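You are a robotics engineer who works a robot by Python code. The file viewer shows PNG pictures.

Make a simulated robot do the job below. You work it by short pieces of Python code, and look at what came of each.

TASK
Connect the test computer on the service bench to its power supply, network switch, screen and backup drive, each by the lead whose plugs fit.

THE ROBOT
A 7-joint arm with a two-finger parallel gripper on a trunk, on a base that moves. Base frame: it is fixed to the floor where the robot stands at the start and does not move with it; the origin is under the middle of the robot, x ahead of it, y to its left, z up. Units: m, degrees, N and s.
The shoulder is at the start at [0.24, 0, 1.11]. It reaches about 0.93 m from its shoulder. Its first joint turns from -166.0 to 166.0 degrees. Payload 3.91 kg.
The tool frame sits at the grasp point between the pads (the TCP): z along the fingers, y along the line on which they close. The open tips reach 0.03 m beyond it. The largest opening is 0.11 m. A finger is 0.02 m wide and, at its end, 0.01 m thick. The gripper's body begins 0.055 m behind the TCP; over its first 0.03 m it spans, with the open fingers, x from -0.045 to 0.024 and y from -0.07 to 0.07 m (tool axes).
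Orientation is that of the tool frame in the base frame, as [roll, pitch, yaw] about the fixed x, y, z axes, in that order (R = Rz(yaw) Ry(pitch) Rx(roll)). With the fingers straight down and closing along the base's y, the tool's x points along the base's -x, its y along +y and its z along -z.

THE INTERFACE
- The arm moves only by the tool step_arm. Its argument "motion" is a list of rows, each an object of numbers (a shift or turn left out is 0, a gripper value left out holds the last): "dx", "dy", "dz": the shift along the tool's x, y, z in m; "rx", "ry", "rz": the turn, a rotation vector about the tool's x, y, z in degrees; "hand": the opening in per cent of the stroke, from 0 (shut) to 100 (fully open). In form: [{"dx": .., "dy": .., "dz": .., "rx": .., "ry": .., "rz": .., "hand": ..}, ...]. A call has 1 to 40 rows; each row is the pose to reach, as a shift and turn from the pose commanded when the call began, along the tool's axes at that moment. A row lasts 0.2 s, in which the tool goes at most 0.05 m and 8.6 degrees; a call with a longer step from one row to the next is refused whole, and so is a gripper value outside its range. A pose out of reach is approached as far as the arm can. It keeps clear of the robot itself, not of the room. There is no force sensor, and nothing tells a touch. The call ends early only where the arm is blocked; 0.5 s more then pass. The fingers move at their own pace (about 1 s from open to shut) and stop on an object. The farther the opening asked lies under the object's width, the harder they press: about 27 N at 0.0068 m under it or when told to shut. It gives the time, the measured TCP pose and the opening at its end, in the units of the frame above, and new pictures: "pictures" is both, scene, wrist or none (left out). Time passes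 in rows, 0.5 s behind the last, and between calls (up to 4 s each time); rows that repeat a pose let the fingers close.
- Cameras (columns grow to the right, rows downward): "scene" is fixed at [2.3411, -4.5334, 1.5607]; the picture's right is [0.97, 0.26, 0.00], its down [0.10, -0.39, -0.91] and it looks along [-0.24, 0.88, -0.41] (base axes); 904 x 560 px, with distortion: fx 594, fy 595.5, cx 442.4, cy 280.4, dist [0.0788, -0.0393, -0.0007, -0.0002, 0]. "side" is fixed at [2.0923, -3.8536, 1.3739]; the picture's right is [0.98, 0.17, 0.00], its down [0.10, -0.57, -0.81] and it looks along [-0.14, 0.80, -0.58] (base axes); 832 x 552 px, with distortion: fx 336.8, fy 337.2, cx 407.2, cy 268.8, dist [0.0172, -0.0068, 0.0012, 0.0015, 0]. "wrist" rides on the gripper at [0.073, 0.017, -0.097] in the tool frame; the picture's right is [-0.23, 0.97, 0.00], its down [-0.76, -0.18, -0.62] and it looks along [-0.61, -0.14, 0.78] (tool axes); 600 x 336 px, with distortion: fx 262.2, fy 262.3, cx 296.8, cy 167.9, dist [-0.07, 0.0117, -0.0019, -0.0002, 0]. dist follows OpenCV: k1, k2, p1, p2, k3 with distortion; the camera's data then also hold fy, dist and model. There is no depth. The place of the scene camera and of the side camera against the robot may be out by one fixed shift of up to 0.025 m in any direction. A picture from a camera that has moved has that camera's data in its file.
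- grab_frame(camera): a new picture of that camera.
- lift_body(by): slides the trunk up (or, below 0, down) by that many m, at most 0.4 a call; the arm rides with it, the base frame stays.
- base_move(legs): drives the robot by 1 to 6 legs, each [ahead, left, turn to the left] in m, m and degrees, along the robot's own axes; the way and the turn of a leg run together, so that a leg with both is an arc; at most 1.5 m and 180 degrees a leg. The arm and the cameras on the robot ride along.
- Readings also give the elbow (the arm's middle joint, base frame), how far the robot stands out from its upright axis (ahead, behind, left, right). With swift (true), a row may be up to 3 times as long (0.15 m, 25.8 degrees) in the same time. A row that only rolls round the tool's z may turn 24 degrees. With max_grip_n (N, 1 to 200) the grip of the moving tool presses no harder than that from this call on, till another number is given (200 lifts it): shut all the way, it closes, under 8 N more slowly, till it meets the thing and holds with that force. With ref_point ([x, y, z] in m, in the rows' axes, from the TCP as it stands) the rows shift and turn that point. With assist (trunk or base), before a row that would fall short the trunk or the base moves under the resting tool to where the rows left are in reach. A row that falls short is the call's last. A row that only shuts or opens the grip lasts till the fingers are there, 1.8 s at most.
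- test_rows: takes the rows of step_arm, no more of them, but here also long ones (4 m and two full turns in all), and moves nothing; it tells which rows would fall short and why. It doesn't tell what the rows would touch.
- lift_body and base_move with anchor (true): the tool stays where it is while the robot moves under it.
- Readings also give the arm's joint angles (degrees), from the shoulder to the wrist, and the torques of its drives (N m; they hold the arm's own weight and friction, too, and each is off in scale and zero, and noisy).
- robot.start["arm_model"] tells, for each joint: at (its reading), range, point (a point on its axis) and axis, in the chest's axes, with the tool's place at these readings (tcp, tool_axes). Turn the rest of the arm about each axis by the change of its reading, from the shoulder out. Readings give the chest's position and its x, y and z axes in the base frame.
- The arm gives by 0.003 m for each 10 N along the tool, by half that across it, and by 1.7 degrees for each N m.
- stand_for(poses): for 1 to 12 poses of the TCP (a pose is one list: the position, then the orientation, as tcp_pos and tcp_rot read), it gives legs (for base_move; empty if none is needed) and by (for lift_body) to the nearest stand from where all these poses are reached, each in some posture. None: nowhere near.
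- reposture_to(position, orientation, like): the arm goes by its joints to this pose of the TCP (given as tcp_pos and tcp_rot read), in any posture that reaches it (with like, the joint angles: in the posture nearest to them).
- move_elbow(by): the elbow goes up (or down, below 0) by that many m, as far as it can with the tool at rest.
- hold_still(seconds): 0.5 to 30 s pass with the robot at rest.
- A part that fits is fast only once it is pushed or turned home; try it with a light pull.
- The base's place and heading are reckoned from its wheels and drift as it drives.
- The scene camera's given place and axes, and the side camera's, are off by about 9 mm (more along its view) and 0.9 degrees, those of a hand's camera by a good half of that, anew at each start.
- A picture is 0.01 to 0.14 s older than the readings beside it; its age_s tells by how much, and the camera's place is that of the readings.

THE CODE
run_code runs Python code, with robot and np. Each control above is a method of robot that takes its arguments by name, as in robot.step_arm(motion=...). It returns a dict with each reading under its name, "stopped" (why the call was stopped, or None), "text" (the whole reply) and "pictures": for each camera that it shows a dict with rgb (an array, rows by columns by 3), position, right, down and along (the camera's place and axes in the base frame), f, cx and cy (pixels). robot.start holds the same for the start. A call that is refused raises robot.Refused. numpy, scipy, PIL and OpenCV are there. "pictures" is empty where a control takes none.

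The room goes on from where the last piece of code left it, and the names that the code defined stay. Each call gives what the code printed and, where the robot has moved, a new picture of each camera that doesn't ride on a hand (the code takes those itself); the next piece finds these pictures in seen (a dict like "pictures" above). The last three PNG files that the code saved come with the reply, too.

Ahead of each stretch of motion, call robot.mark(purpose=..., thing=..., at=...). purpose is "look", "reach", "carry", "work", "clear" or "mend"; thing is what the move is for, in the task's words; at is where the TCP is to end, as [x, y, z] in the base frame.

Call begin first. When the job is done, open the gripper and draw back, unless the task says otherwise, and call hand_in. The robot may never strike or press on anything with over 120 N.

Request:
begin()

```text
The code runs in /workdir/runs/start0.
t: 0.0
tcp_pos: [0.1465, 0.3794, 1.1017]
tcp_rot: [-179.9, 0.0, -180.0]
grip_width: 0.1098
joint angles: [-40.8, 107.8, -69.1, 116.8, -64.4, 99.5, -17.0]
joint torques: [-0.06, 10.02, 7.84, -1.87, -0.01, -0.18, 0.05]
elbow: [0.4745, 0.2485, 1.2323]
trunk travel left (down, up): [-0.625, 0.057]
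robot x, y, heading: [0.0003, -0.0002, 0.1]
stands out: [0.538, 0.34, 0.45, 0.34]
chest position: [0.1393, -0.0009, 1.1098]
chest axes: [[1.0, 0.0, 0.0], [0.0, 1.0, 0.0], [0.0, 0.0, 1.0]]
at 0 s; pictures: scene, side
```

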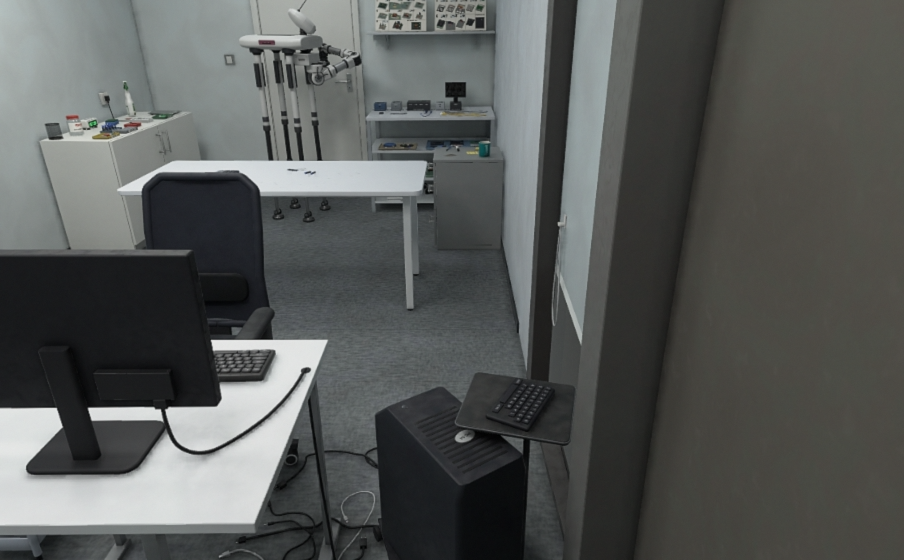

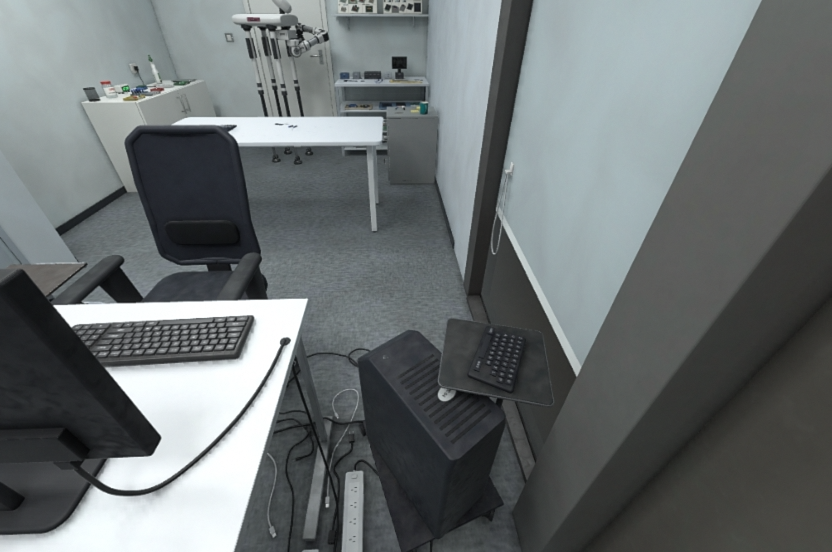

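```python
import numpy as np, cv2, json
from PIL import Image
print(robot.start.keys())
for k,v in robot.start.items():
    if k!='pictures': print(k, v)
P=robot.start['pictures']
for k in P:
    print(k,{a:(b if a!='rgb' else b.shape) for a,b in P[k].items()})
def save(img,name,scale=1):
    im=Image.fromarray(img)
    if scale!=1: im=im.resize((int(im.width*scale),int(im.height*scale)),Image.BICUBIC)
    im.save(name)
save(P['scene']['rgb'][0:260,200:540],'a.png',4)
save(P['side']['rgb'][0:200,200:460],'b.png',5)
w=robot.grab_frame(camera='wrist')
print(w.keys())
print(w['text'])
save(w['pictures']['wrist']['rgb'],'c.png',2)
```

```text
dict_keys(['stopped', 'text', 't', 'tcp_pos', 'tcp_rot', 'grip_width', 'joint angles', 'joint torques', 'elbow', 'trunk travel left (down, up)', 'robot x, y, heading', 'stands out', 'chest position', 'chest axes', 'pictures', 'arm_model'])
stopped None
text t: 0.0
tcp_pos: [0.1465, 0.3794, 1.1017]
tcp_rot: [-179.9, 0.0, -180.0]
grip_width: 0.1098
joint angles: [-40.8, 107.8, -69.1, 116.8, -64.4, 99.5, -17.0]
joint torques: [-0.06, 10.02, 7.84, -1.87, -0.01, -0.18, 0.05]
elbow: [0.4745, 0.2485, 1.2323]
trunk travel left (down, up): [-0.625, 0.057]
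robot x, y, heading: [0.0003, -0.0002, 0.1]
stands out: [0.538, 0.34, 0.45, 0.34]
chest position: [0.1393, -0.0009, 1.1098]
chest axes: [[1.0, 0.0, 0.0], [0.0, 1.0, 0.0], [0.0, 0.0, 1.0]]
t 0.0
tcp_pos [0.1465, 0.3794, 1.1017]
tcp_rot [-179.9, 0.0, -180.0]
grip_width 0.1098
joint angles [-40.8, 107.8, -69.1, 116.8, -64.4, 99.5, -17.0]
joint torques [-0.06, 10.02, 7.84, -1.87, -0.01, -0.18, 0.05]
elbow [0.4745, 0.2485, 1.2323]
trunk travel left (down, up) [-0.625, 0.057]
robot x, y, heading [0.0003, -0.0002, 0.1]
stands out [0.538, 0.34, 0.45, 0.34]
chest position [0.1393, -0.0009, 1.1098]
chest axes [[1.0, 0.0, 0.0], [0.0, 1.0, 0.0], [0.0, 0.0, 1.0]]
arm_model {'at': [-40.76, 107.8, -69.12, 116.76, -64.42, 99.52, -17.01], 'range': [[-164.0, 164.0], [-66.0, 124.0], [-147.0, 147.0], [2.0, 147.0], [-164.0, 164.0], [-115.0, 115.0], [-172.0, 172.0]], 'point': [[0.1, 0.0, 0.1], [0.1, 0.0, 0.0], [0.1779, 0.0671, 0.033], [0.3352, 0.2462, 0.122], [0.2383, 0.3092, 0.1561], [0.0074, 0.3798, 0.1966], [0.0074, 0.3798, 0.1266]], 'axis': [[0.0, 0.0, -1.0], [0.6529, -0.7574, 0.0], [0.7212, 0.6216, 0.3057], [0.0164, -0.4565, 0.8896], [-0.9431, 0.2884, 0.1654], [-0.2924, -0.9563, 0.0001], [-0.0001, -0.0001, -1.0]], 'slides': [False, False, False, False, False, False, False], 'tcp': [0.0074, 0.3798, -0.0084], 'tool_axes': [[-1.0, -0.0002, 0.0001], [-0.0002, 1.0, -0.0001], [-0.0001, -0.0001, -1.0]]}
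scene {'position': array([ 2.3411, -4.5334,  1.5607]), 'right': array([0.9663, 0.2576, 0.    ]), 'down': array([ 0.1049, -0.3935, -0.9133]), 'along': array([-0.2353,  0.8825, -0.4073]), 'f': 594.0, 'cx': 442.4, 'cy': 280.4, 'fy': 595.5, 'dist': array([ 0.0788, -0.0393, -0.0007, -0.0002,  0.    ]), 'model': 'radial', 'age_s': 0.074, 'rgb': (560, 904, 3)}
wrist {'position': array([0.0745, 0.3946, 1.199 ]), 'right': array([0.2257, 0.9742, 0.    ]), 'down': array([ 0.7618, -0.1765,  0.6234]), 'along': array([ 0.6073, -0.1407, -0.782 ]), 'f': 262.2, 'cx': 296.8, 'cy': 167.9, 'fy': 262.3, 'dist': array([-0.07  ,  0.0117, -0.0019, -0.0002,  0.    ]), 'model': 'radial', 'age_s': 0.038, 'rgb': (336, 600, 3)}
side {'position': array([ 2.0923, -3.8536,  1.3739]), 'right': array([0.9847, 0.1745, 0.    ]), 'down': array([ 0.1014, -0.5724, -0.8137]), 'along': array([-0.142 ,  0.8012, -0.5813]), 'f': 336.8, 'cx': 407.2, 'cy': 268.8, 'fy': 337.2, 'dist': array([ 0.0172, -0.0068,  0.0012,  0.0015,  0.    ]), 'model': 'radial', 'age_s': 0.075, 'rgb': (552, 832, 3)}
dict_keys(['stopped', 'text', 'taken', 'pictures'])
taken
at 0 s; pictures: a.png, b.png, c.png
```

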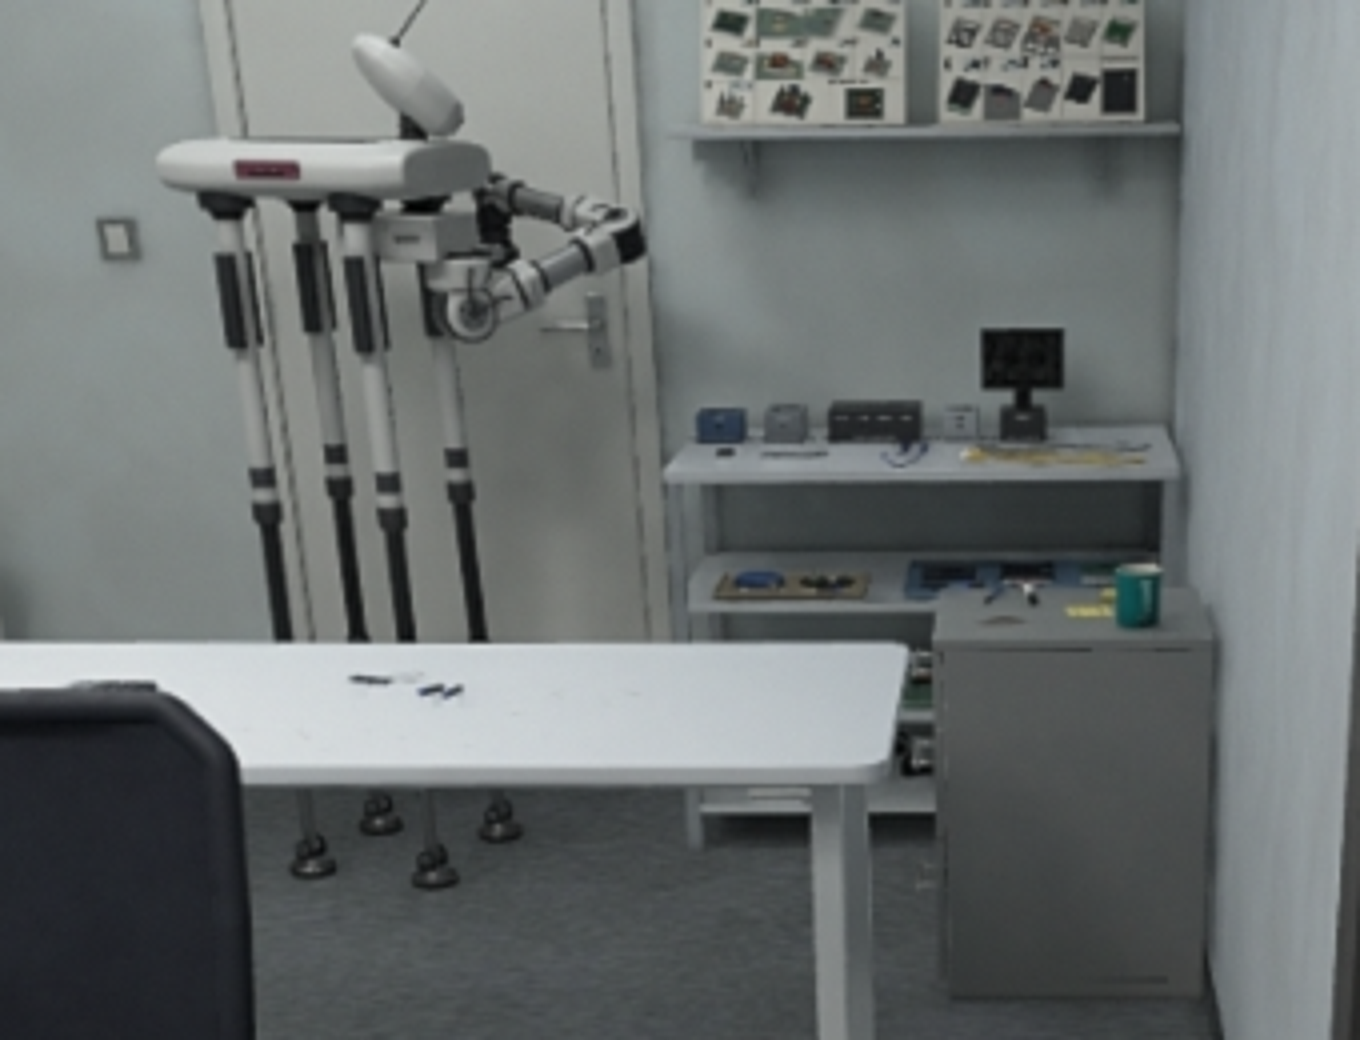

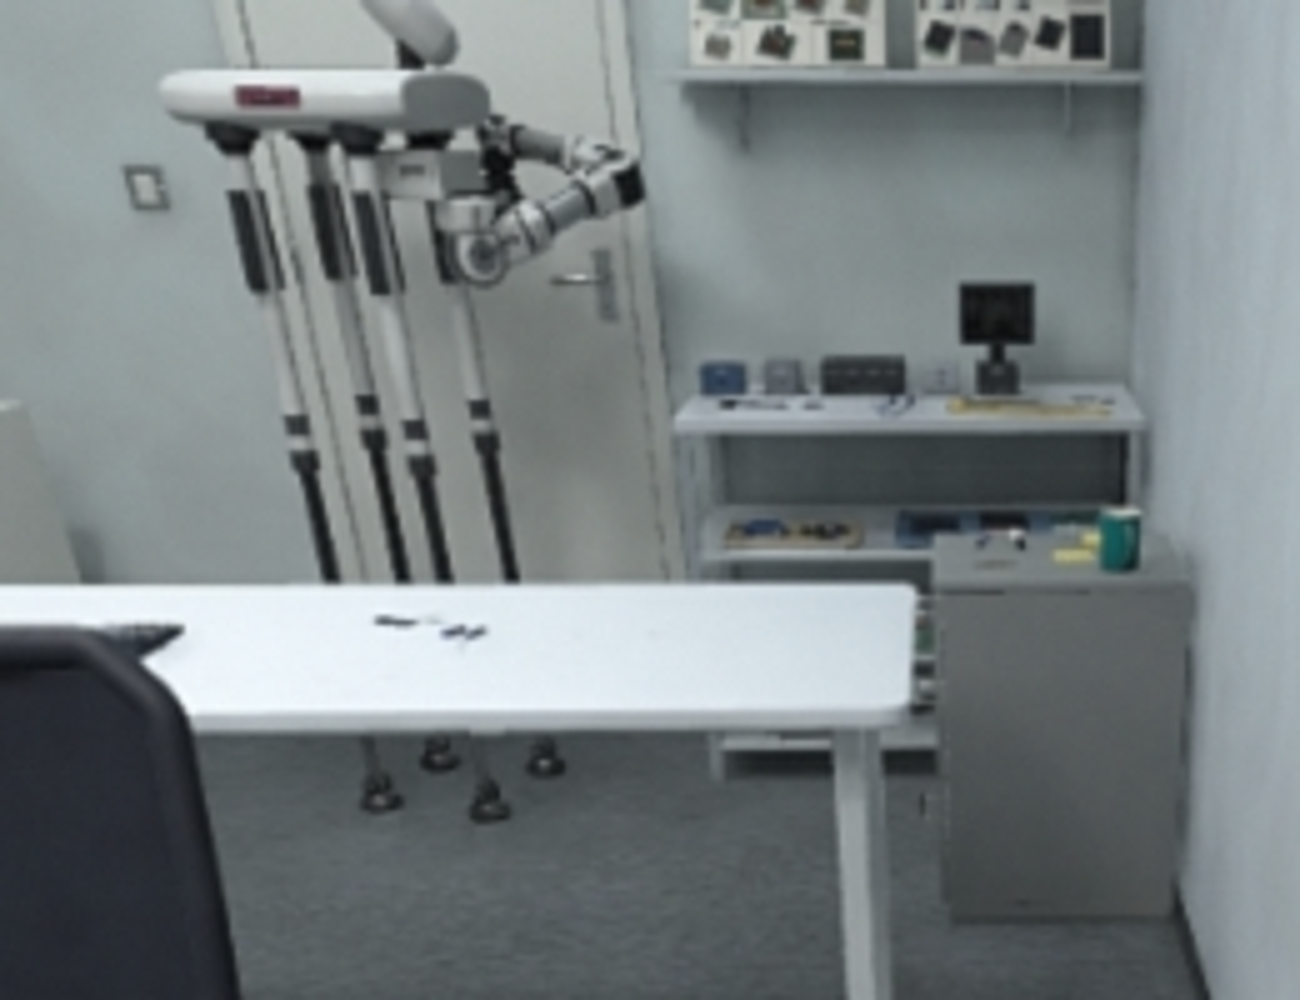

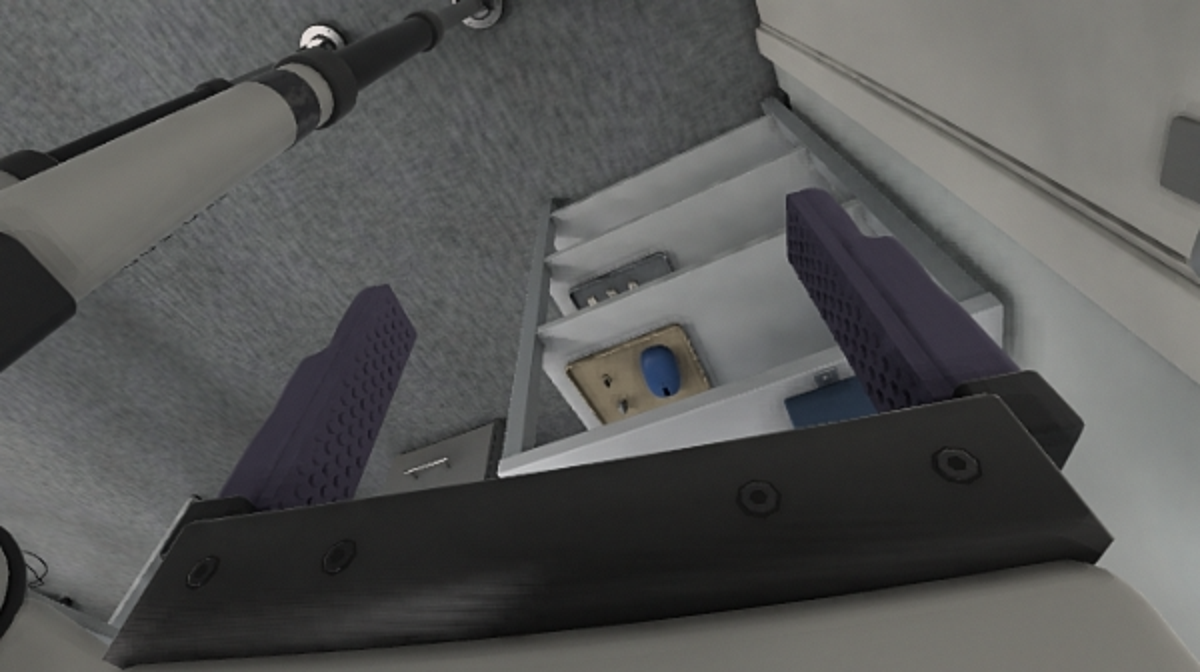

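```python
from scipy.spatial.transform import Rotation as Rot
from scipy.optimize import least_squares
np.set_printoptions(precision=4,suppress=True,linewidth=160)
def Kof(c): return np.array([[c['f'],0,c['cx']],[0,c.get('fy',c['f']),c['cy']],[0,0,1.]])
def Rof(c):
    M=np.array([c['right'],c['down'],c['along']],float)
    u,s,vt=np.linalg.svd(M); return u@vt
def ray(c,uv):
    p=cv2.undistortPointsIter(np.array([[uv]],float),Kof(c),np.array(c['dist'],float),None,None,(cv2.TERM_CRITERIA_COUNT|cv2.TERM_CRITERIA_EPS,50,1e-9))[0,0]
    d=Rof(c).T@np.array([p[0],p[1],1.]); return np.array(c['position'],float),d/np.linalg.norm(d)
def proj(c,X):
    X=np.atleast_2d(np.array(X,float)); Y=(X-np.array(c['position']))@Rof(c).T
    p,_=cv2.projectPoints(Y,np.zeros(3),np.zeros(3),Kof(c),np.array(c['dist'],float))
    p=p[:,0]; return p[0] if len(p)==1 else p
def onplane(c,uv,val,ax=2):
    o,d=ray(c,uv); return o+d*(val-o[ax])/d[ax]
def tri(obs):
    A=np.zeros((3,3));b=np.zeros(3)
    for c,uv in obs:
        o,d=ray(c,uv);M=np.eye(3)-np.outer(d,d);A+=M;b+=M@o
    X=np.linalg.solve(A,b)
    return X,[np.round(proj(c,X)-np.array(uv),1) for c,uv in obs]
sc=P['scene'];sd=P['side'];w0=w['pictures']['wrist']
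A=lambda x,y:(200+x/4-.5,y/4-.5)
B=lambda x,y:(200+x/5-.5,y/5-.5)
C=lambda x,y:(x/2-.5,y/2-.5)
print('bench front left leg floor',onplane(sc,A(697,850),0),onplane(sd,B(718,780),0),onplane(w0,C(556,200),0))
print('bench back left leg floor',onplane(w0,C(770,98),0))
print('top FL',tri([(sc,A(666,470)),(sd,B(675,420)),(w0,C(498,470))]))
print('top BL',tri([(sc,A(700,428)),(sd,B(705,388)),(w0,C(1000,305))]))
print('cab floor',onplane(sc,A(950,997),0),onplane(sc,A(1203,997),0),onplane(sd,B(952,920),0),onplane(sd,B(1175,920),0))
print('feet',[onplane(sc,A(*p),0) for p in [(313,868),(435,878),(380,825),(500,832)]])
print('table leg',onplane(sc,(410,309),0),onplane(sc,(416,275),0),onplane(sd,(374,231),0))
print('cab in wrist', onplane(w0,C(503,420),0))
```

```text
bench front left leg floor [0.4911 0.0972 0.    ] [0.4711 0.4292 0.    ] [0.5709 0.1834 0.    ]
bench back left leg floor [0.4449 0.7012 0.    ]
top FL (array([0.5052, 0.1736, 0.8298]), [array([ 7.6, -5.8]), array([-4.2,  3.8]), array([-4.6, -5.3])])
top BL (array([0.3917, 0.6725, 0.8387]), [array([ 7.1, -5. ]), array([-4.7,  3.4]), array([-4.6, -2.9])])
cab floor [ 1.2551 -0.6134  0.    ] [ 1.7024 -0.4947  0.    ] [ 1.2935 -0.425   0.    ] [ 1.7704 -0.3416  0.    ]
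feet [array([-0.239 , -0.2363,  0.    ]), array([ 0.036 , -0.2287,  0.    ]), array([-0.2508,  0.0806,  0.    ]), array([0.0263, 0.1043, 0.    ])]
table leg [ 1.3623 -1.5943  0.    ] [ 1.2491 -1.1123  0.    ] [ 1.3901 -1.4756  0.    ]
cab in wrist [ 1.285  -0.2022  0.    ]
at 0 s; pictures: none, as the robot has not moved
```

```python
def avg(cam,n=6):
    fs=[robot.grab_frame(camera=cam)['pictures'][cam] for i in range(n)]
    c=dict(fs[-1]); c['rgb']=np.mean([f['rgb'].astype(float) for f in fs],0).round().astype(np.uint8); return c
def crop(c,x0,y0,x1,y1,s,name,grid=None,gamma=1.0,pts=None):
    img=c['rgb'] if isinstance(c,dict) else c
    a=img[y0:y1,x0:x1]
    if gamma!=1: a=(255*(a/255.)**gamma).astype(np.uint8)
    a=cv2.resize(a,None,fx=s,fy=s,interpolation=cv2.INTER_CUBIC)
    a=np.ascontiguousarray(a)
    if grid:
        for x in range((x0//grid+1)*grid,x1,grid):
            X=int((x-x0+.5)*s); cv2.line(a,(X,0),(X,8),(255,255,0),1); cv2.putText(a,str(x),(X-12,20),0,0.4,(255,255,0),1)
        for y in range((y0//grid+1)*grid,y1,grid):
            Y=int((y-y0+.5)*s); cv2.line(a,(0,Y),(8,Y),(255,255,0),1); cv2.putText(a,str(y),(10,Y+4),0,0.4,(255,255,0),1)
    if pts is not None:
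        for p in np.atleast_2d(pts):
            X,Y=int(round((p[0]-x0+.5)*s-.5)),int(round((p[1]-y0+.5)*s-.5)); cv2.drawMarker(a,(X,Y),(255,0,0),cv2.MARKER_CROSS,9,1)
    Image.fromarray(a).save(name)
sc=avg('scene');sd=avg('side');w0=avg('wrist')
crop(sc,360,70,510,170,9,'a.png',10)
crop(sd,328,48,444,128,12,'b.png',10)
crop(w0,130,0,520,260,3.5,'c.png',20)
print(onplane(w0,C(480,8),0.02),onplane(w0,C(320,40),0.02))
for z in [.78,.8,.82,.84,.86]: print(z,onplane(w0,C(498,470),z),onplane(w0,C(1000,305),z))
```

```text
[0.1406 0.1495 0.02  ] [ 0.1132 -0.188   0.02  ]
0.78 [0.5865 0.1477 0.78  ] [0.4534 0.7294 0.78  ]
0.8 [0.5621 0.1595 0.8   ] [0.4353 0.7134 0.8   ]
0.82 [0.5376 0.1712 0.82  ] [0.4173 0.6974 0.82  ]
0.84 [0.5132 0.183  0.84  ] [0.3992 0.6814 0.84  ]
0.86 [0.4888 0.1948 0.86  ] [0.3811 0.6654 0.86  ]
at 0 s; pictures: a.png, b.png, c.png
```

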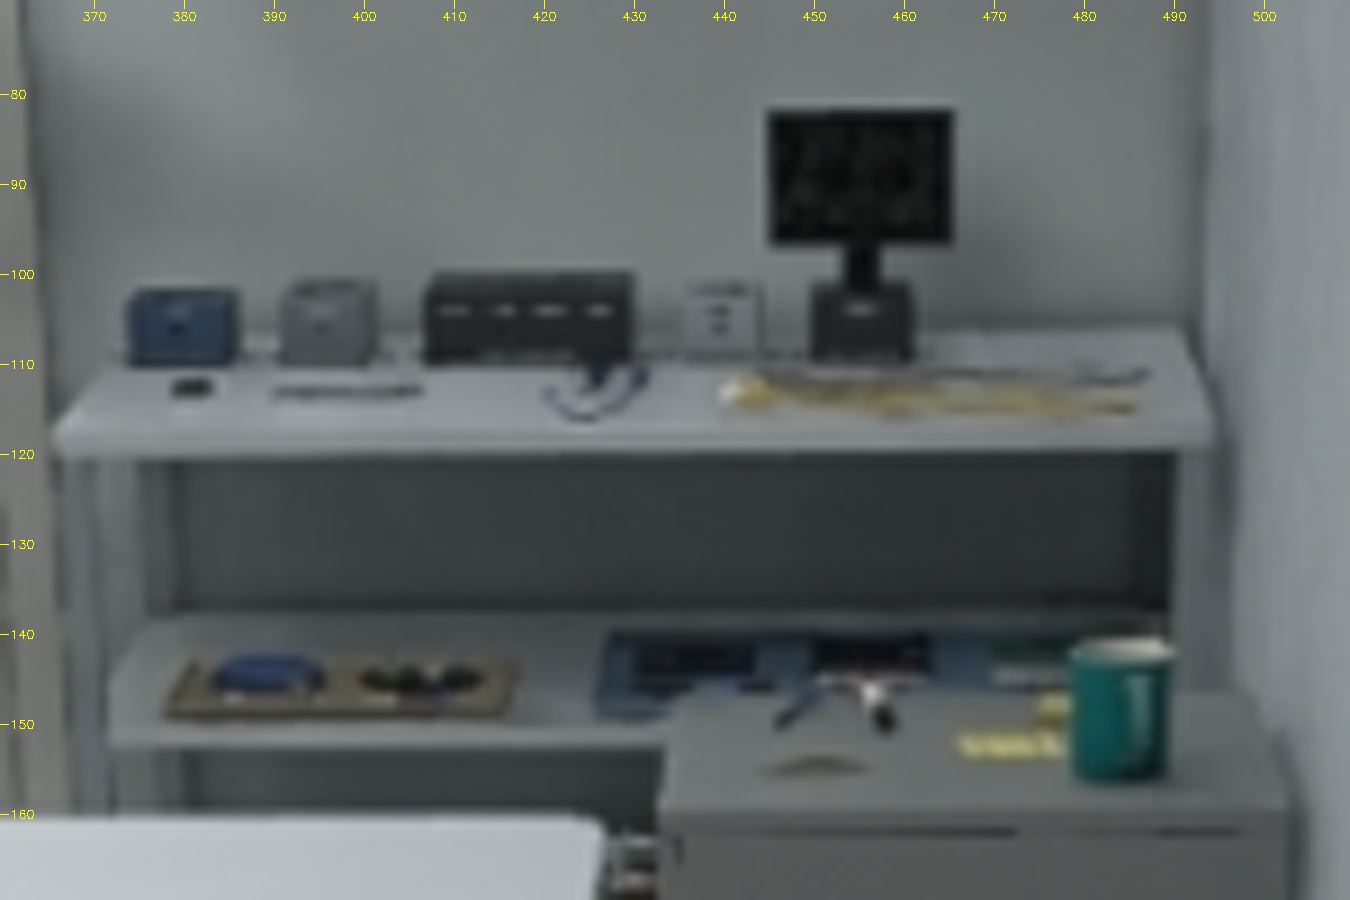

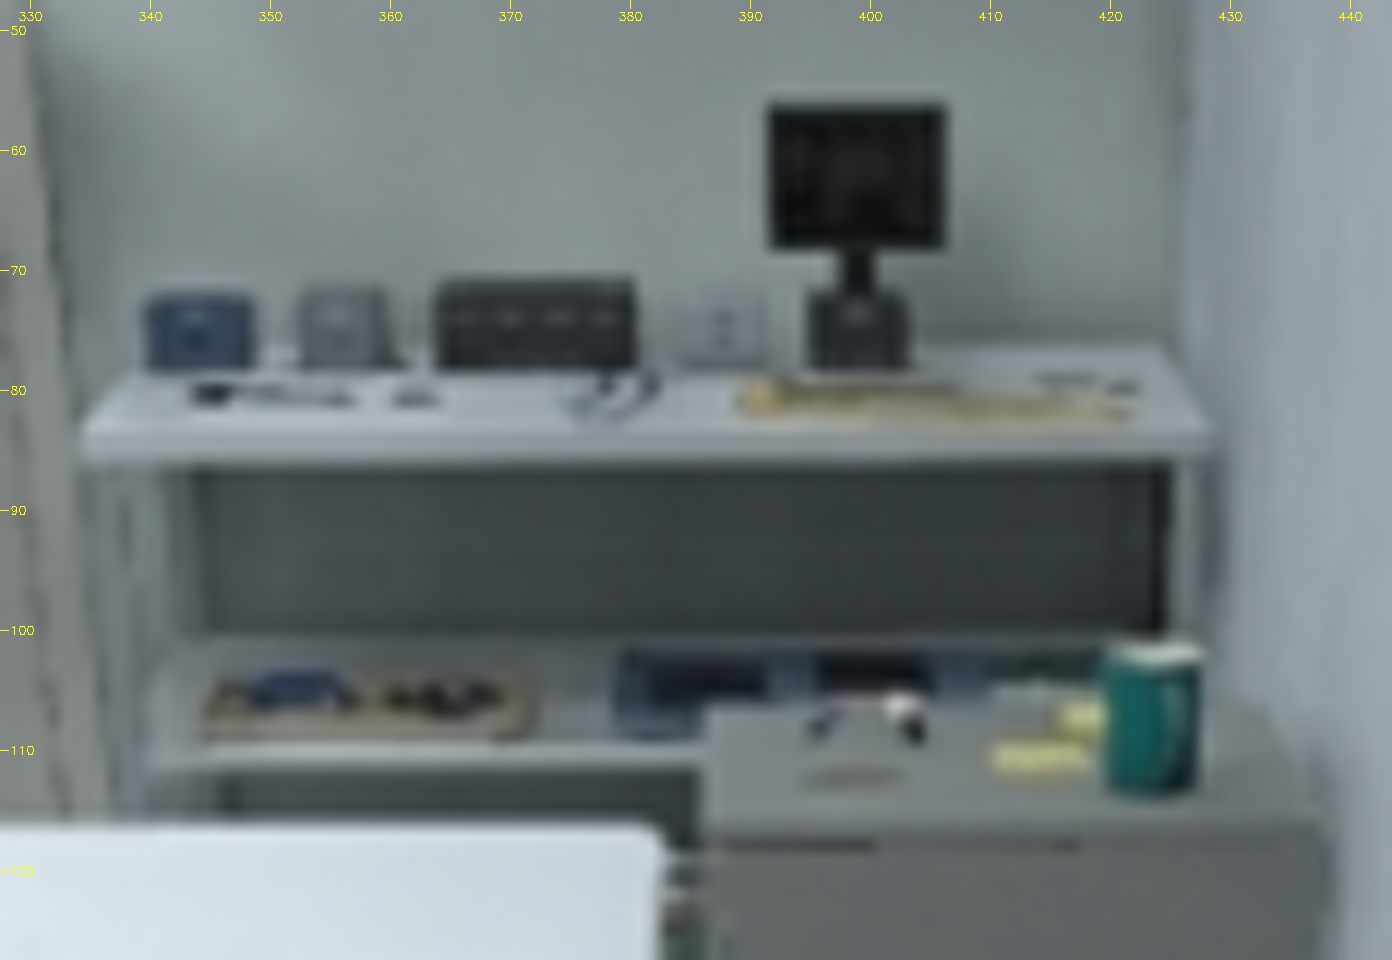

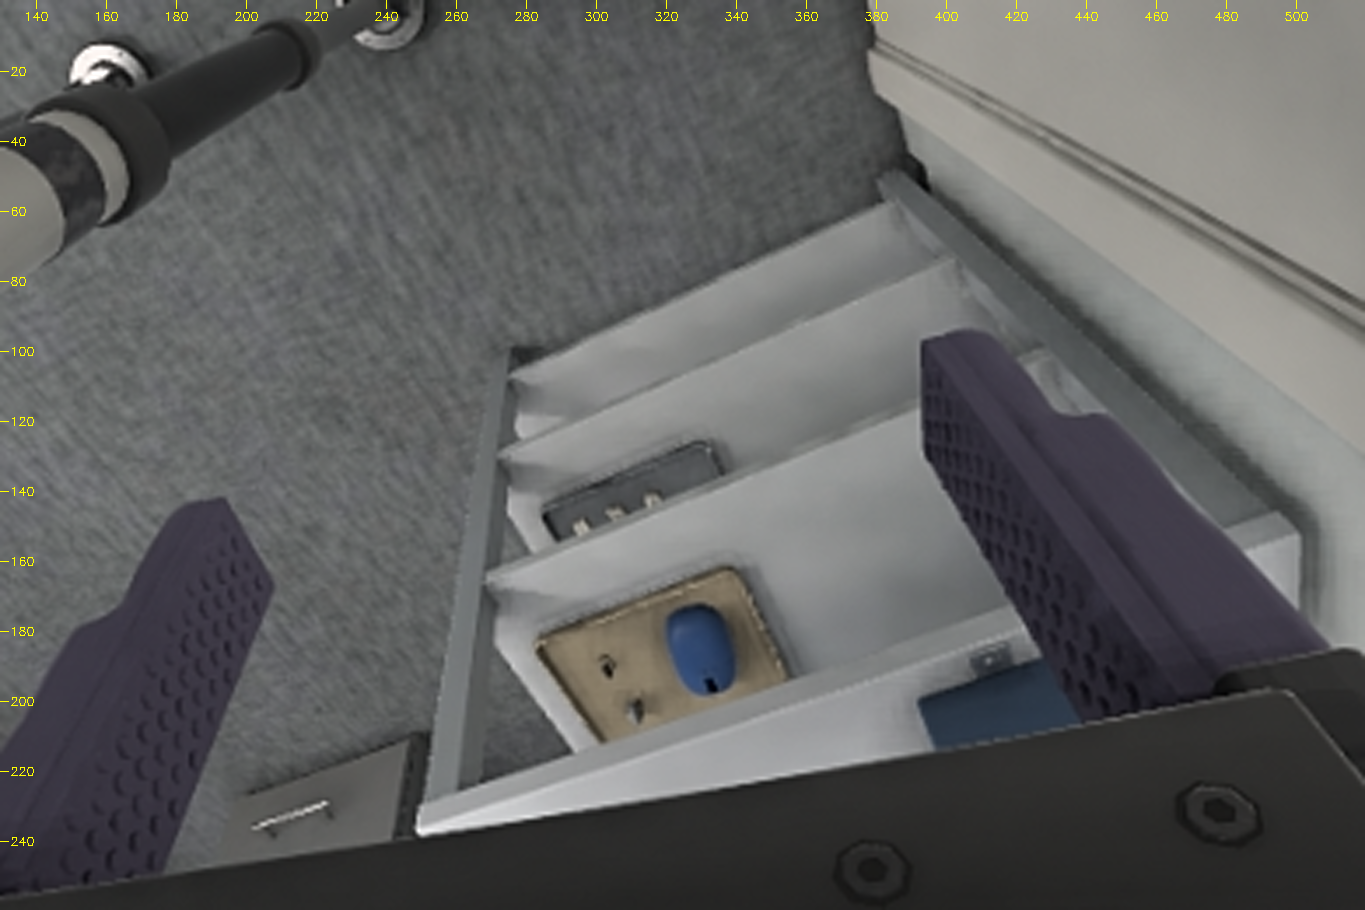

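```python
def rotcam(c,rv,dp=(0,0,0)):
    c2=dict(c); Rm=Rof(c)@Rot.from_rotvec(rv).as_matrix().T
    c2['right'],c2['down'],c2['along']=Rm; c2['position']=np.array(c['position'])+np.array(dp); return c2
# unknown: rots of sc, sd, wrist; bench origin, heading, H, W, D; feet a,b; cabinet
def model(p):
    cs=rotcam(sc,p[0:3]);cd=rotcam(sd,p[3:6]);cw=rotcam(w0,p[6:9])
    ox,oy,th,H,W,D,fa,fb,cu,cv0,cv1,cH,cW=p[9:]
    U=np.array([np.cos(th),np.sin(th),0]);V=np.array([-np.sin(th),np.cos(th),0]);O=np.array([ox,oy,0]);Z=np.array([0,0,1.])
    b=lambda u,v,z:O+u*U+v*V+z*Z
    obs=[(cs,b(0,0,H),(365.5,117)),(cs,b(W,0,H),(494.3,116.5)),(cs,b(W,D,H),(490.5,106)),(cs,b(0,0,0),(372,212)),
         (cd,b(0,0,H),(334.5,83)),(cd,b(W,0,H),(428.5,83)),(cd,b(W,D,H),(424.5,76.3)),(cd,b(0,0,0),(342.3,156)),
         (cw,b(0,0,H),(249,237.5)),(cw,b(0,D,H),(501,153)),(cw,b(0,0,0),(275.5,99)),(cw,b(0,D,0),(387,49)),
         (cs,[-fa,-fb,.02],A(313,866)),(cs,[fa,-fb,.02],A(435,876)),(cs,[-fa,fb,.02],A(380,823)),(cs,[fa,fb,.02],A(500,830)),
         (cd,[-fa,-fb,.02],B(382,802)),(cd,[fa,-fb,.02],B(490,811)),(cd,[-fa,fb,.02],B(440,760)),(cd,[fa,fb,.02],B(546,765)),
         (cw,[fa,fb,.02],(240,4)),(cw,[fa,-fb,.02],(160.5,21)),
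         (cw,b(cu,cv1,0),(251,209)),(cs,b(cu,cv0,0),A(950,997)),(cd,b(cu,cv0,0),B(952,920)),(cs,b(cu+cW,cv0,0),A(1203,997)),(cd,b(cu+cW,cv0,0),B(1175,920)),
         (cs,b(cu,cv0,cH),(433,159.5)),(cs,b(cu,cv1,cH),(434.5,147)),(cs,b(cu+cW,cv0,cH),(503,159.5)),(cd,b(cu,cv0,cH),(386,116)),(cd,b(cu,cv1,cH),(386,106.3)),
         ]
    r=np.concatenate([proj(c,X)-np.array(uv) for c,X,uv in obs])
    return np.concatenate([r,p[0:6]/np.radians(.9),p[6:9]/np.radians(.5)]),cs,cd,b
p0=np.r_[np.zeros(9),.56,.16,.24,.8,1.1,.55,.14,.16,.6,-.95,-.54,.65,.45]
s=least_squares(lambda p:model(p)[0],p0,loss='soft_l1')
print(np.degrees(s.x[:9]),s.x[9:],np.degrees(s.x[11]));r,cs,cd,bch=model(s.x);print(r.round(1))
H=s.x[12];th=s.x[11];O=np.array([s.x[9],s.x[10],0]);U=np.array([np.cos(th),np.sin(th),0]);V=np.array([-np.sin(th),np.cos(th),0])
tob=lambda X:np.array([(X-O)@U,(X-O)@V,X[2]])
for n,uv in dict(blueL=(374,110),blueR=(386,110),greyL=(390.5,110),greyR=(400,110),pcL=(406.5,110),pcR=(430,110),wL=(435,109.8),wR=(444,109.8),sL=(449.5,109.8),sR=(461,109.8),plugk=(381,113),blue=(424,116),yel=(441,113.5),yelR=(486,115)).items():
    print(n,tob(onplane(cs,uv,H)))
print('robot',tob(np.zeros(3)))
print('table legs',tob(onplane(cs,(410,309),0)),tob(onplane(cs,(416,275),0)))
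for z in (.7,.72,.75): print('table far edge',tob(onplane(cs,(426,161),z)),tob(onplane(cs,(172,161),z)),tob(onplane(cs,(422,193),z)))
```

```text
[-0.0819  0.5628 -1.5695 -0.8619 -0.3368 -0.1971  0.7652  0.1473  0.4595] [ 0.5697  0.1705  0.2245  0.7982  1.0541  0.5745  0.1373  0.1684  0.5778 -0.9065 -0.4721  0.6533  0.4744] 12.861759167425136
[-0.4  0.3  0.4 -0.3 -0.3  0.1 -0.8  0.1 -0.6  0.5  0.2  0.1 -0.5 -0.2 -0.3  0.1  1.  -0.6  0.2  0.8 -4.5  2.3 -0.3 -0.6 -0.2  0.3 -0.2 -0.   1.2 -0.3 -0.
 -0.1 -0.1  0.1 -0.  -0.3  1.  -0.2  0.2  0.  -0.2 -1.2  1.7  4.5 -0.4 -3.5 -1.6  0.3 -1.   0.2 -0.  -0.1 -0.3 -0.6  1.   0.3  0.7 -0.2  0.2 -0.4  0.9  0.2
  0.7  0.1 -0.1  0.6 -1.7 -1.  -0.4 -0.2  1.5  0.3  0.9]
blueL [0.0278 0.3979 0.7982]
blueR [0.133  0.3947 0.7982]
greyL [0.1724 0.3933 0.7982]
greyR [0.2557 0.3902 0.7982]
pcL [0.3126 0.3878 0.7982]
pcR [0.5179 0.3779 0.7982]
wL [0.5613 0.3872 0.7982]
wR [0.6399 0.3826 0.7982]
sL [0.6878 0.3796 0.7982]
sR [0.7878 0.373  0.7982]
plugk [0.1067 0.2244 0.7982]
blue [0.4777 0.049  0.7982]
yel [0.6159 0.1749 0.7982]
yelR [0.9875 0.0699 0.7982]
robot [-0.5933 -0.0395  0.    ]
table legs [ 0.4483 -1.8784  0.    ] [ 0.4588 -1.3809  0.    ]
table far edge [ 0.5322 -1.1501  0.7   ] [-1.0978 -1.1414  0.7   ] [ 0.5363 -1.9036  0.7   ]
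table far edge [ 0.5356 -1.2391  0.72  ] [-1.0565 -1.2306  0.72  ] [ 0.5396 -1.9751  0.72  ]
table far edge [ 0.5408 -1.3726  0.75  ] [-0.9945 -1.3644  0.75  ] [ 0.5446 -2.0823  0.75  ]
at 0 s; pictures: none, as the robot has not moved
```

```python
fb=lambda u,v,z=0.:O+u*U+v*V+np.array([0,0,z])
def arc_leg(cur,tgt):
    x,y,h=cur; X,Y,Hh=tgt; t=np.radians(Hh-h); a=np.radians(h)+t/2
    d=np.array([X-x,Y-y]); k=np.sinc(t/2/np.pi)
    return [float((np.cos(a)*d[0]+np.sin(a)*d[1])/k),float((-np.sin(a)*d[0]+np.cos(a)*d[1])/k),float(Hh-h)]
goal=[*fb(0.17,-0.41)[:2],90+np.degrees(th)]
leg=arc_leg([0,0,0.1],goal);print(goal,leg)
robot.mark(purpose='reach',thing='leads on the service bench',at=[float(x) for x in fb(-0.21,-0.26,1.10)])
r=robot.base_move(legs=[[x/2 for x in leg]])
print(r['text']);print(tob(np.r_[r['robot x, y, heading'][:2],0]))
```

```text
[np.float64(0.8266777705546573), np.float64(-0.19133068889777127), np.float64(102.86175916742513)] [0.41909350848738997, -0.8791322172585587, 102.76175916742514]
t: 4.0
tcp_pos: [0.1571, 0.0632, 1.102]
tcp_rot: [179.9, -0.1, -128.2]
grip_width: 0.1098
joint angles: [-40.8, 107.8, -69.1, 116.8, -64.4, 99.5, -17.0]
joint torques: [0.26, 9.75, 7.96, -2.06, 0.05, -0.09, 0.09]
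elbow: [0.4665, 0.2389, 1.2341]
trunk travel left (down, up): [-0.625, 0.057]
robot x, y, heading: [0.3626, -0.2858, 51.6]
stands out: [0.538, 0.34, 0.45, 0.34]
chest position: [0.4512, -0.1773, 1.1102]
chest axes: [[0.6204, 0.7842, 0.0002], [-0.7842, 0.6204, -0.0002], [-0.0003, -0.0001, 1.0]]
[-0.3035 -0.3988  0.    ]
at 4 s; pictures: scene, side
```

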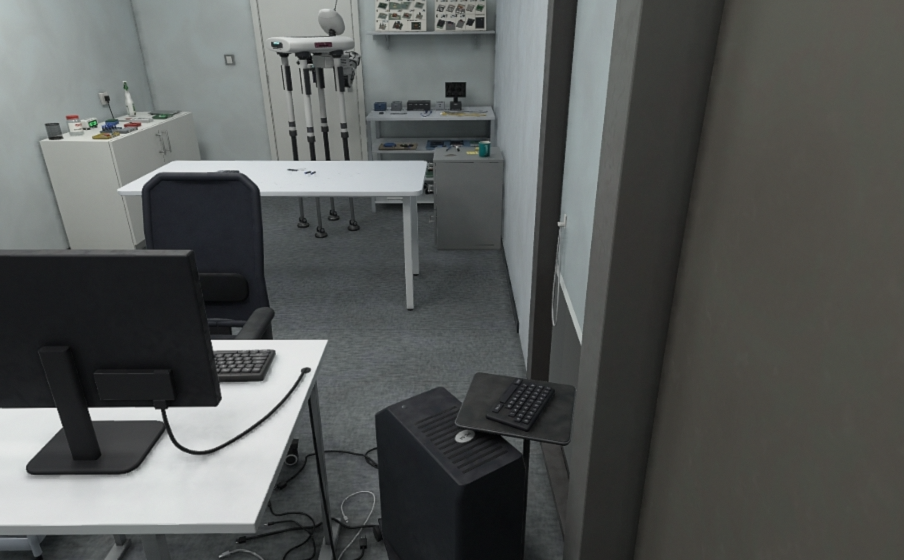

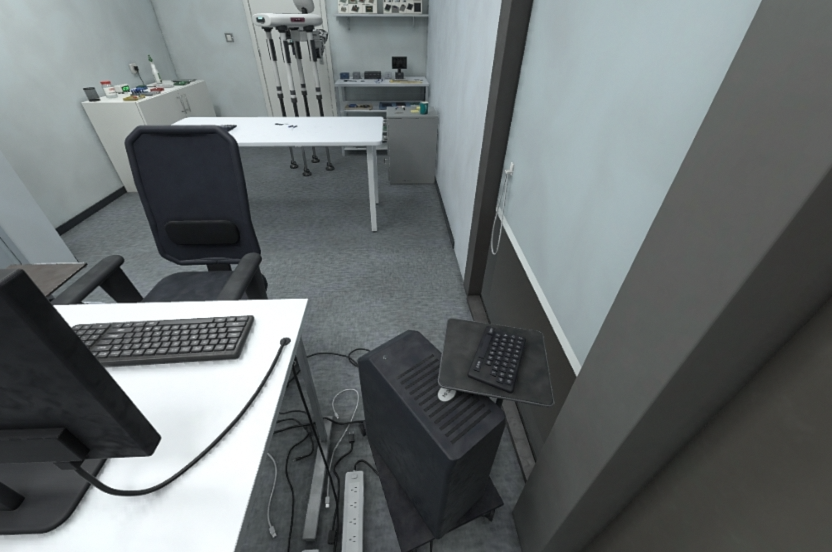

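```python
leg=arc_leg(r['robot x, y, heading'],goal);print(leg)
r=robot.base_move(legs=[leg])
print(r['text']);print(tob(np.r_[r['robot x, y, heading'][:2],0]))
w1=avg('wrist',3);save(w1['rgb'],'c.png',2)
s1=avg('scene',3)
x,y,h=r['robot x, y, heading'];Rz=Rot.from_euler('z',h,degrees=True).as_matrix()
feet=[np.array([x,y,0])+Rz@np.array([a*.137,b*.168,.02]) for a in(-1,1) for b in (-1,1)]
crop(s1,320,0,540,260,4,'a.png',20,pts=proj(cs,feet))
```

```text
[0.20135357416827304, -0.44646304881364834, 51.26175916742513]
t: 8.0
tcp_pos: [0.4217, -0.136, 1.1023]
tcp_rot: [-180.0, 0.0, -75.9]
grip_width: 0.1098
joint angles: [-40.8, 107.8, -69.1, 116.8, -64.4, 99.5, -17.0]
joint torques: [0.06, 9.35, 7.93, -2.01, 0.03, -0.13, 0.04]
elbow: [0.4747, 0.2158, 1.2297]
trunk travel left (down, up): [-0.625, 0.057]
robot x, y, heading: [0.8263, -0.1852, 104.5]
stands out: [0.538, 0.34, 0.45, 0.34]
chest position: [0.7922, -0.0495, 1.1107]
chest axes: [[-0.2439, 0.9698, 0.0001], [-0.9698, -0.2439, -0.0001], [-0.0001, -0.0001, 1.0]]
[ 0.171  -0.4039  0.    ]
at 8 s; pictures: scene, side, c.png, a.png
```

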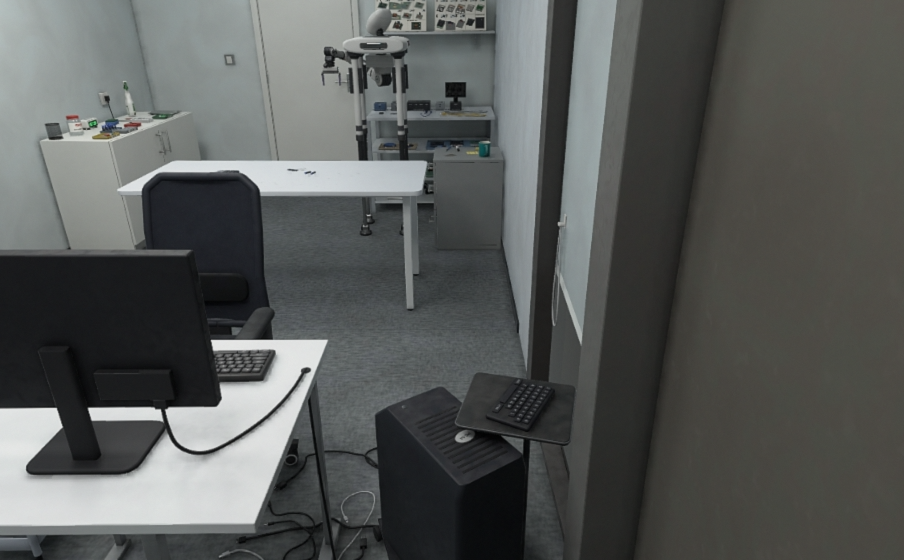

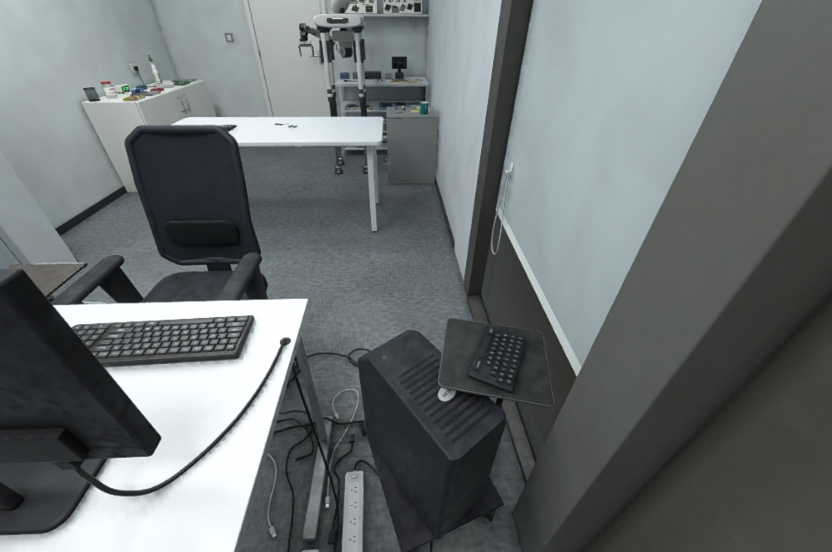

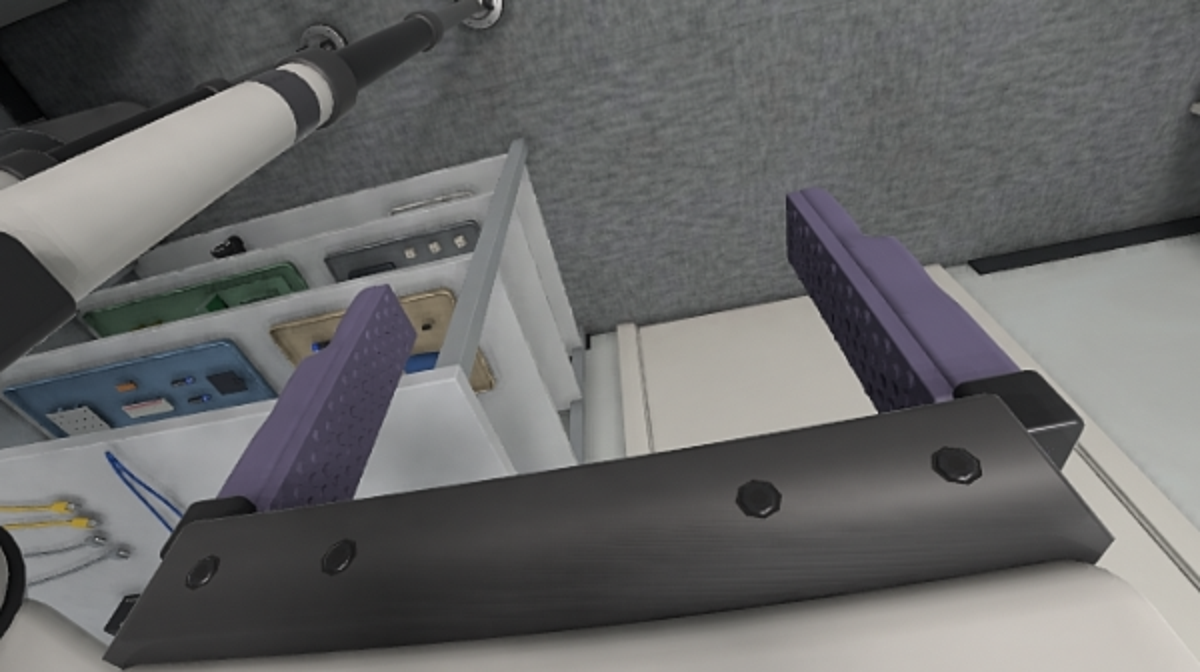

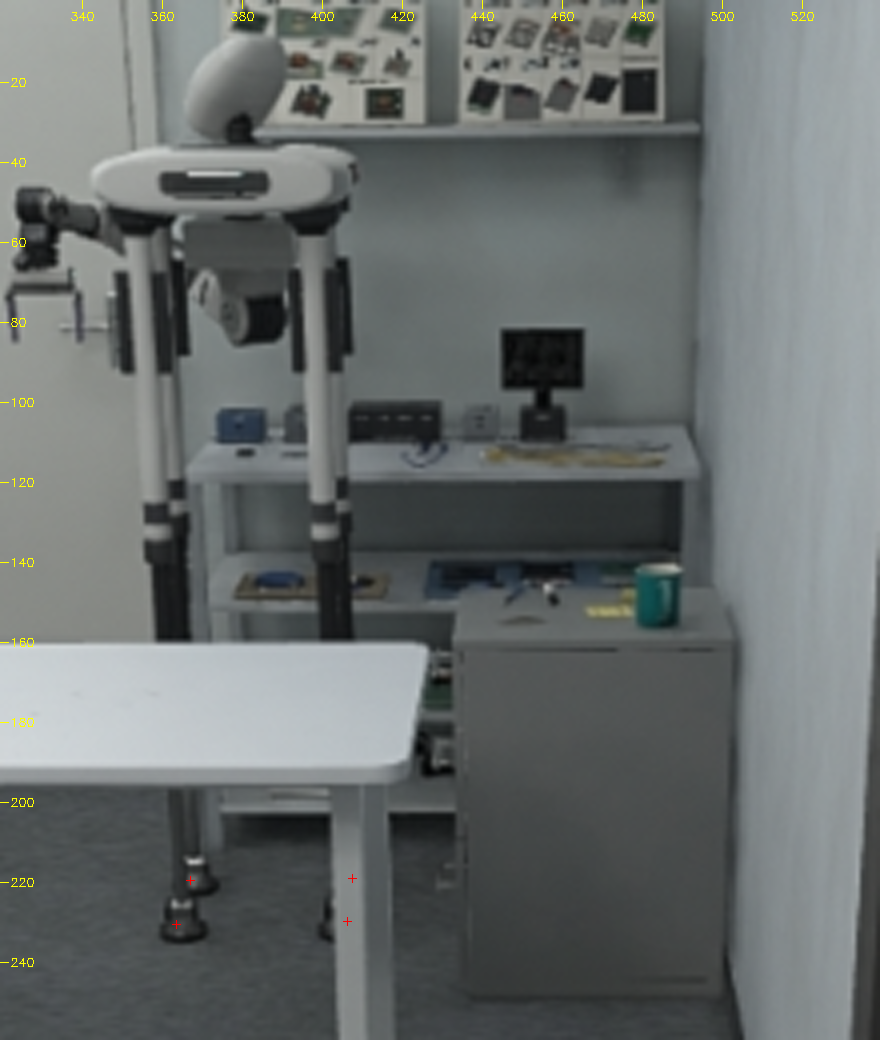

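```python
from scipy.spatial.transform import Slerp
from scipy.interpolate import CubicSpline, PchipInterpolator
def pose_of(r): return np.array(r['tcp_pos'],float),Rot.from_euler('xyz',r['tcp_rot'],degrees=True).as_matrix()
Zz=np.array([0,0,1.])
def Rtool(yaw=0,tilt=0,roll=0):
    # yaw: direction the hand faces (0 = toward the wall, + to the left); tilt: fingers lean toward that direction; roll about facing direction
    f=np.cos(np.radians(yaw))*V-np.sin(np.radians(yaw))*U
    l=np.cross(Zz,f)
    R0=np.column_stack([-f,l,-Zz])
    return Rot.from_rotvec(f*np.radians(roll)).as_matrix()@Rot.from_rotvec(-l*np.radians(tilt)).as_matrix()@R0
S=dict(p=None,R=None,hand=100.,r=r)
S['p'],S['R']=pose_of(r)
def plan(wps,vmax=0.04,wmax=6.5,rc=0.04,ease=True,start=None,nmin=1):
    """wps: list of (pos,R[,hand]); corners are rounded; returns list of (pos,R,hand)"""
    p0,R0,h0=start or (S['p'],S['R'],S['hand'])
    Ps=[p0];Rs=[R0];Hs=[h0]
    for w in wps:
        Ps.append(np.array(w[0],float));Rs.append(w[1] if w[1] is not None else Rs[-1]);Hs.append(w[2] if len(w)>2 and w[2] is not None else Hs[-1])
    T=[0]
    for i in range(1,len(Ps)):
        v=wps[i-1][3] if len(wps[i-1])>3 else vmax
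        d=np.linalg.norm(Ps[i]-Ps[i-1])/v; a=np.degrees(Rot.from_matrix(Rs[i-1].T@Rs[i]).magnitude())/wmax
        T.append(T[-1]+max(d,a,0.3))
    T=np.array(T);sl=Slerp(T,Rot.from_matrix(np.array(Rs)));Ps=np.array(Ps)
    # moving-average smoothing in time rounds corners and eases the ends
    win=1.6 if ease else 0.0
    n=max(nmin,int(np.ceil(T[-1]+win)));out=[]
    for k in range(1,n+1):
        tc=k*(T[-1]+win)/n-win/2
        ts=np.clip(tc+np.linspace(-win/2,win/2,9),0,T[-1])
        p=np.array([np.interp(ts,T,Ps[:,j]).mean() for j in range(3)])
        Rm=sl(ts).mean().as_matrix()
        out.append((p,Rm,float(np.interp(min(T[-1],max(0,tc+1.5)),T,Hs))))
    out[-1]=(Ps[-1],Rs[-1],Hs[-1])
    return out
def rows_of(path):
    rows=[]
    for p,Rm,h in path:
        d=S['R'].T@(p-S['p']);rv=np.degrees(Rot.from_matrix(S['R'].T@Rm).as_rotvec())
        rows.append(dict(dx=float(d[0]),dy=float(d[1]),dz=float(d[2]),rx=float(rv[0]),ry=float(rv[1]),rz=float(rv[2]),hand=float(np.clip(h,0,100))))
    return rows
LOG=[]
def run(path,quiet=False,**kw):
    while path:
        part,path=path[:40],path[40:]
        r=robot.step_arm(motion=rows_of(part),**kw)
        S['r']=r;S['hand']=part[-1][2]
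        pm,Rm=pose_of(r)
        if r['stopped']:
            print('STOPPED',r['stopped']);print(r['text']);S['p'],S['R']=pm,Rm;return r
        S['p'],S['R']=part[-1][0],part[-1][1]
    e=pm-S['p'];er=np.degrees(Rot.from_matrix(Rm@S['R'].T).as_rotvec())
    LOG.append((S['p'].copy(),S['R'].copy(),r))
    if not quiet: print('t',r['t'],'tcp(b)',tob(pm),'err mm(b)',np.round([1e3*e@U,1e3*e@V,1e3*e[2]],1),'deg',np.round([er@U,er@V,er[2]],2),'grip',r['grip_width'],'\n q',r['joint angles'],'tq',r['joint torques'],'elbow',tob(np.array(r['elbow'])),'trunk',r['trunk travel left (down, up)'])
    return r
def go(wps,**kw):
    pk={k:kw.pop(k) for k in list(kw) if k in('vmax','wmax','ease','nmin')}
    return run(plan(wps,**pk),**kw)
def test(wps,**pk):
    path=plan(wps,**pk);print(len(path),'rows')
    if len(path)>40: path=[path[i] for i in np.linspace(0,len(path)-1,40).round().astype(int)]
    print(robot.test_rows(motion=rows_of(path))['text'])
def mark(purpose,thing,at): robot.mark(purpose=purpose,thing=thing,at=[float(x) for x in at])
print(tob(S['p']))
wp=[(fb(-0.18,-0.04,1.10),Rtool(0,3)),(fb(-0.02,0.10,1.08),Rtool(0,8)),(fb(0.16,0.12,1.05),Rtool(0,12))]
test(wp)
test(wp+[(fb(0.55,0.10,1.05),Rtool(0,12))])
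```

```text
[-0.2125 -0.2659  1.1023]
18 rows
every row is in reach
27 rows
would fall short: row 26, 27 (row 26: joint 6, 7 at its end (1 is at the shoulder); short by 0.031 m and 0.0 degrees; another posture of the arm reaches the last pose; with assist the robot looks for a place from which the rows are in reach)
at 8 s; pictures: scene, side
```

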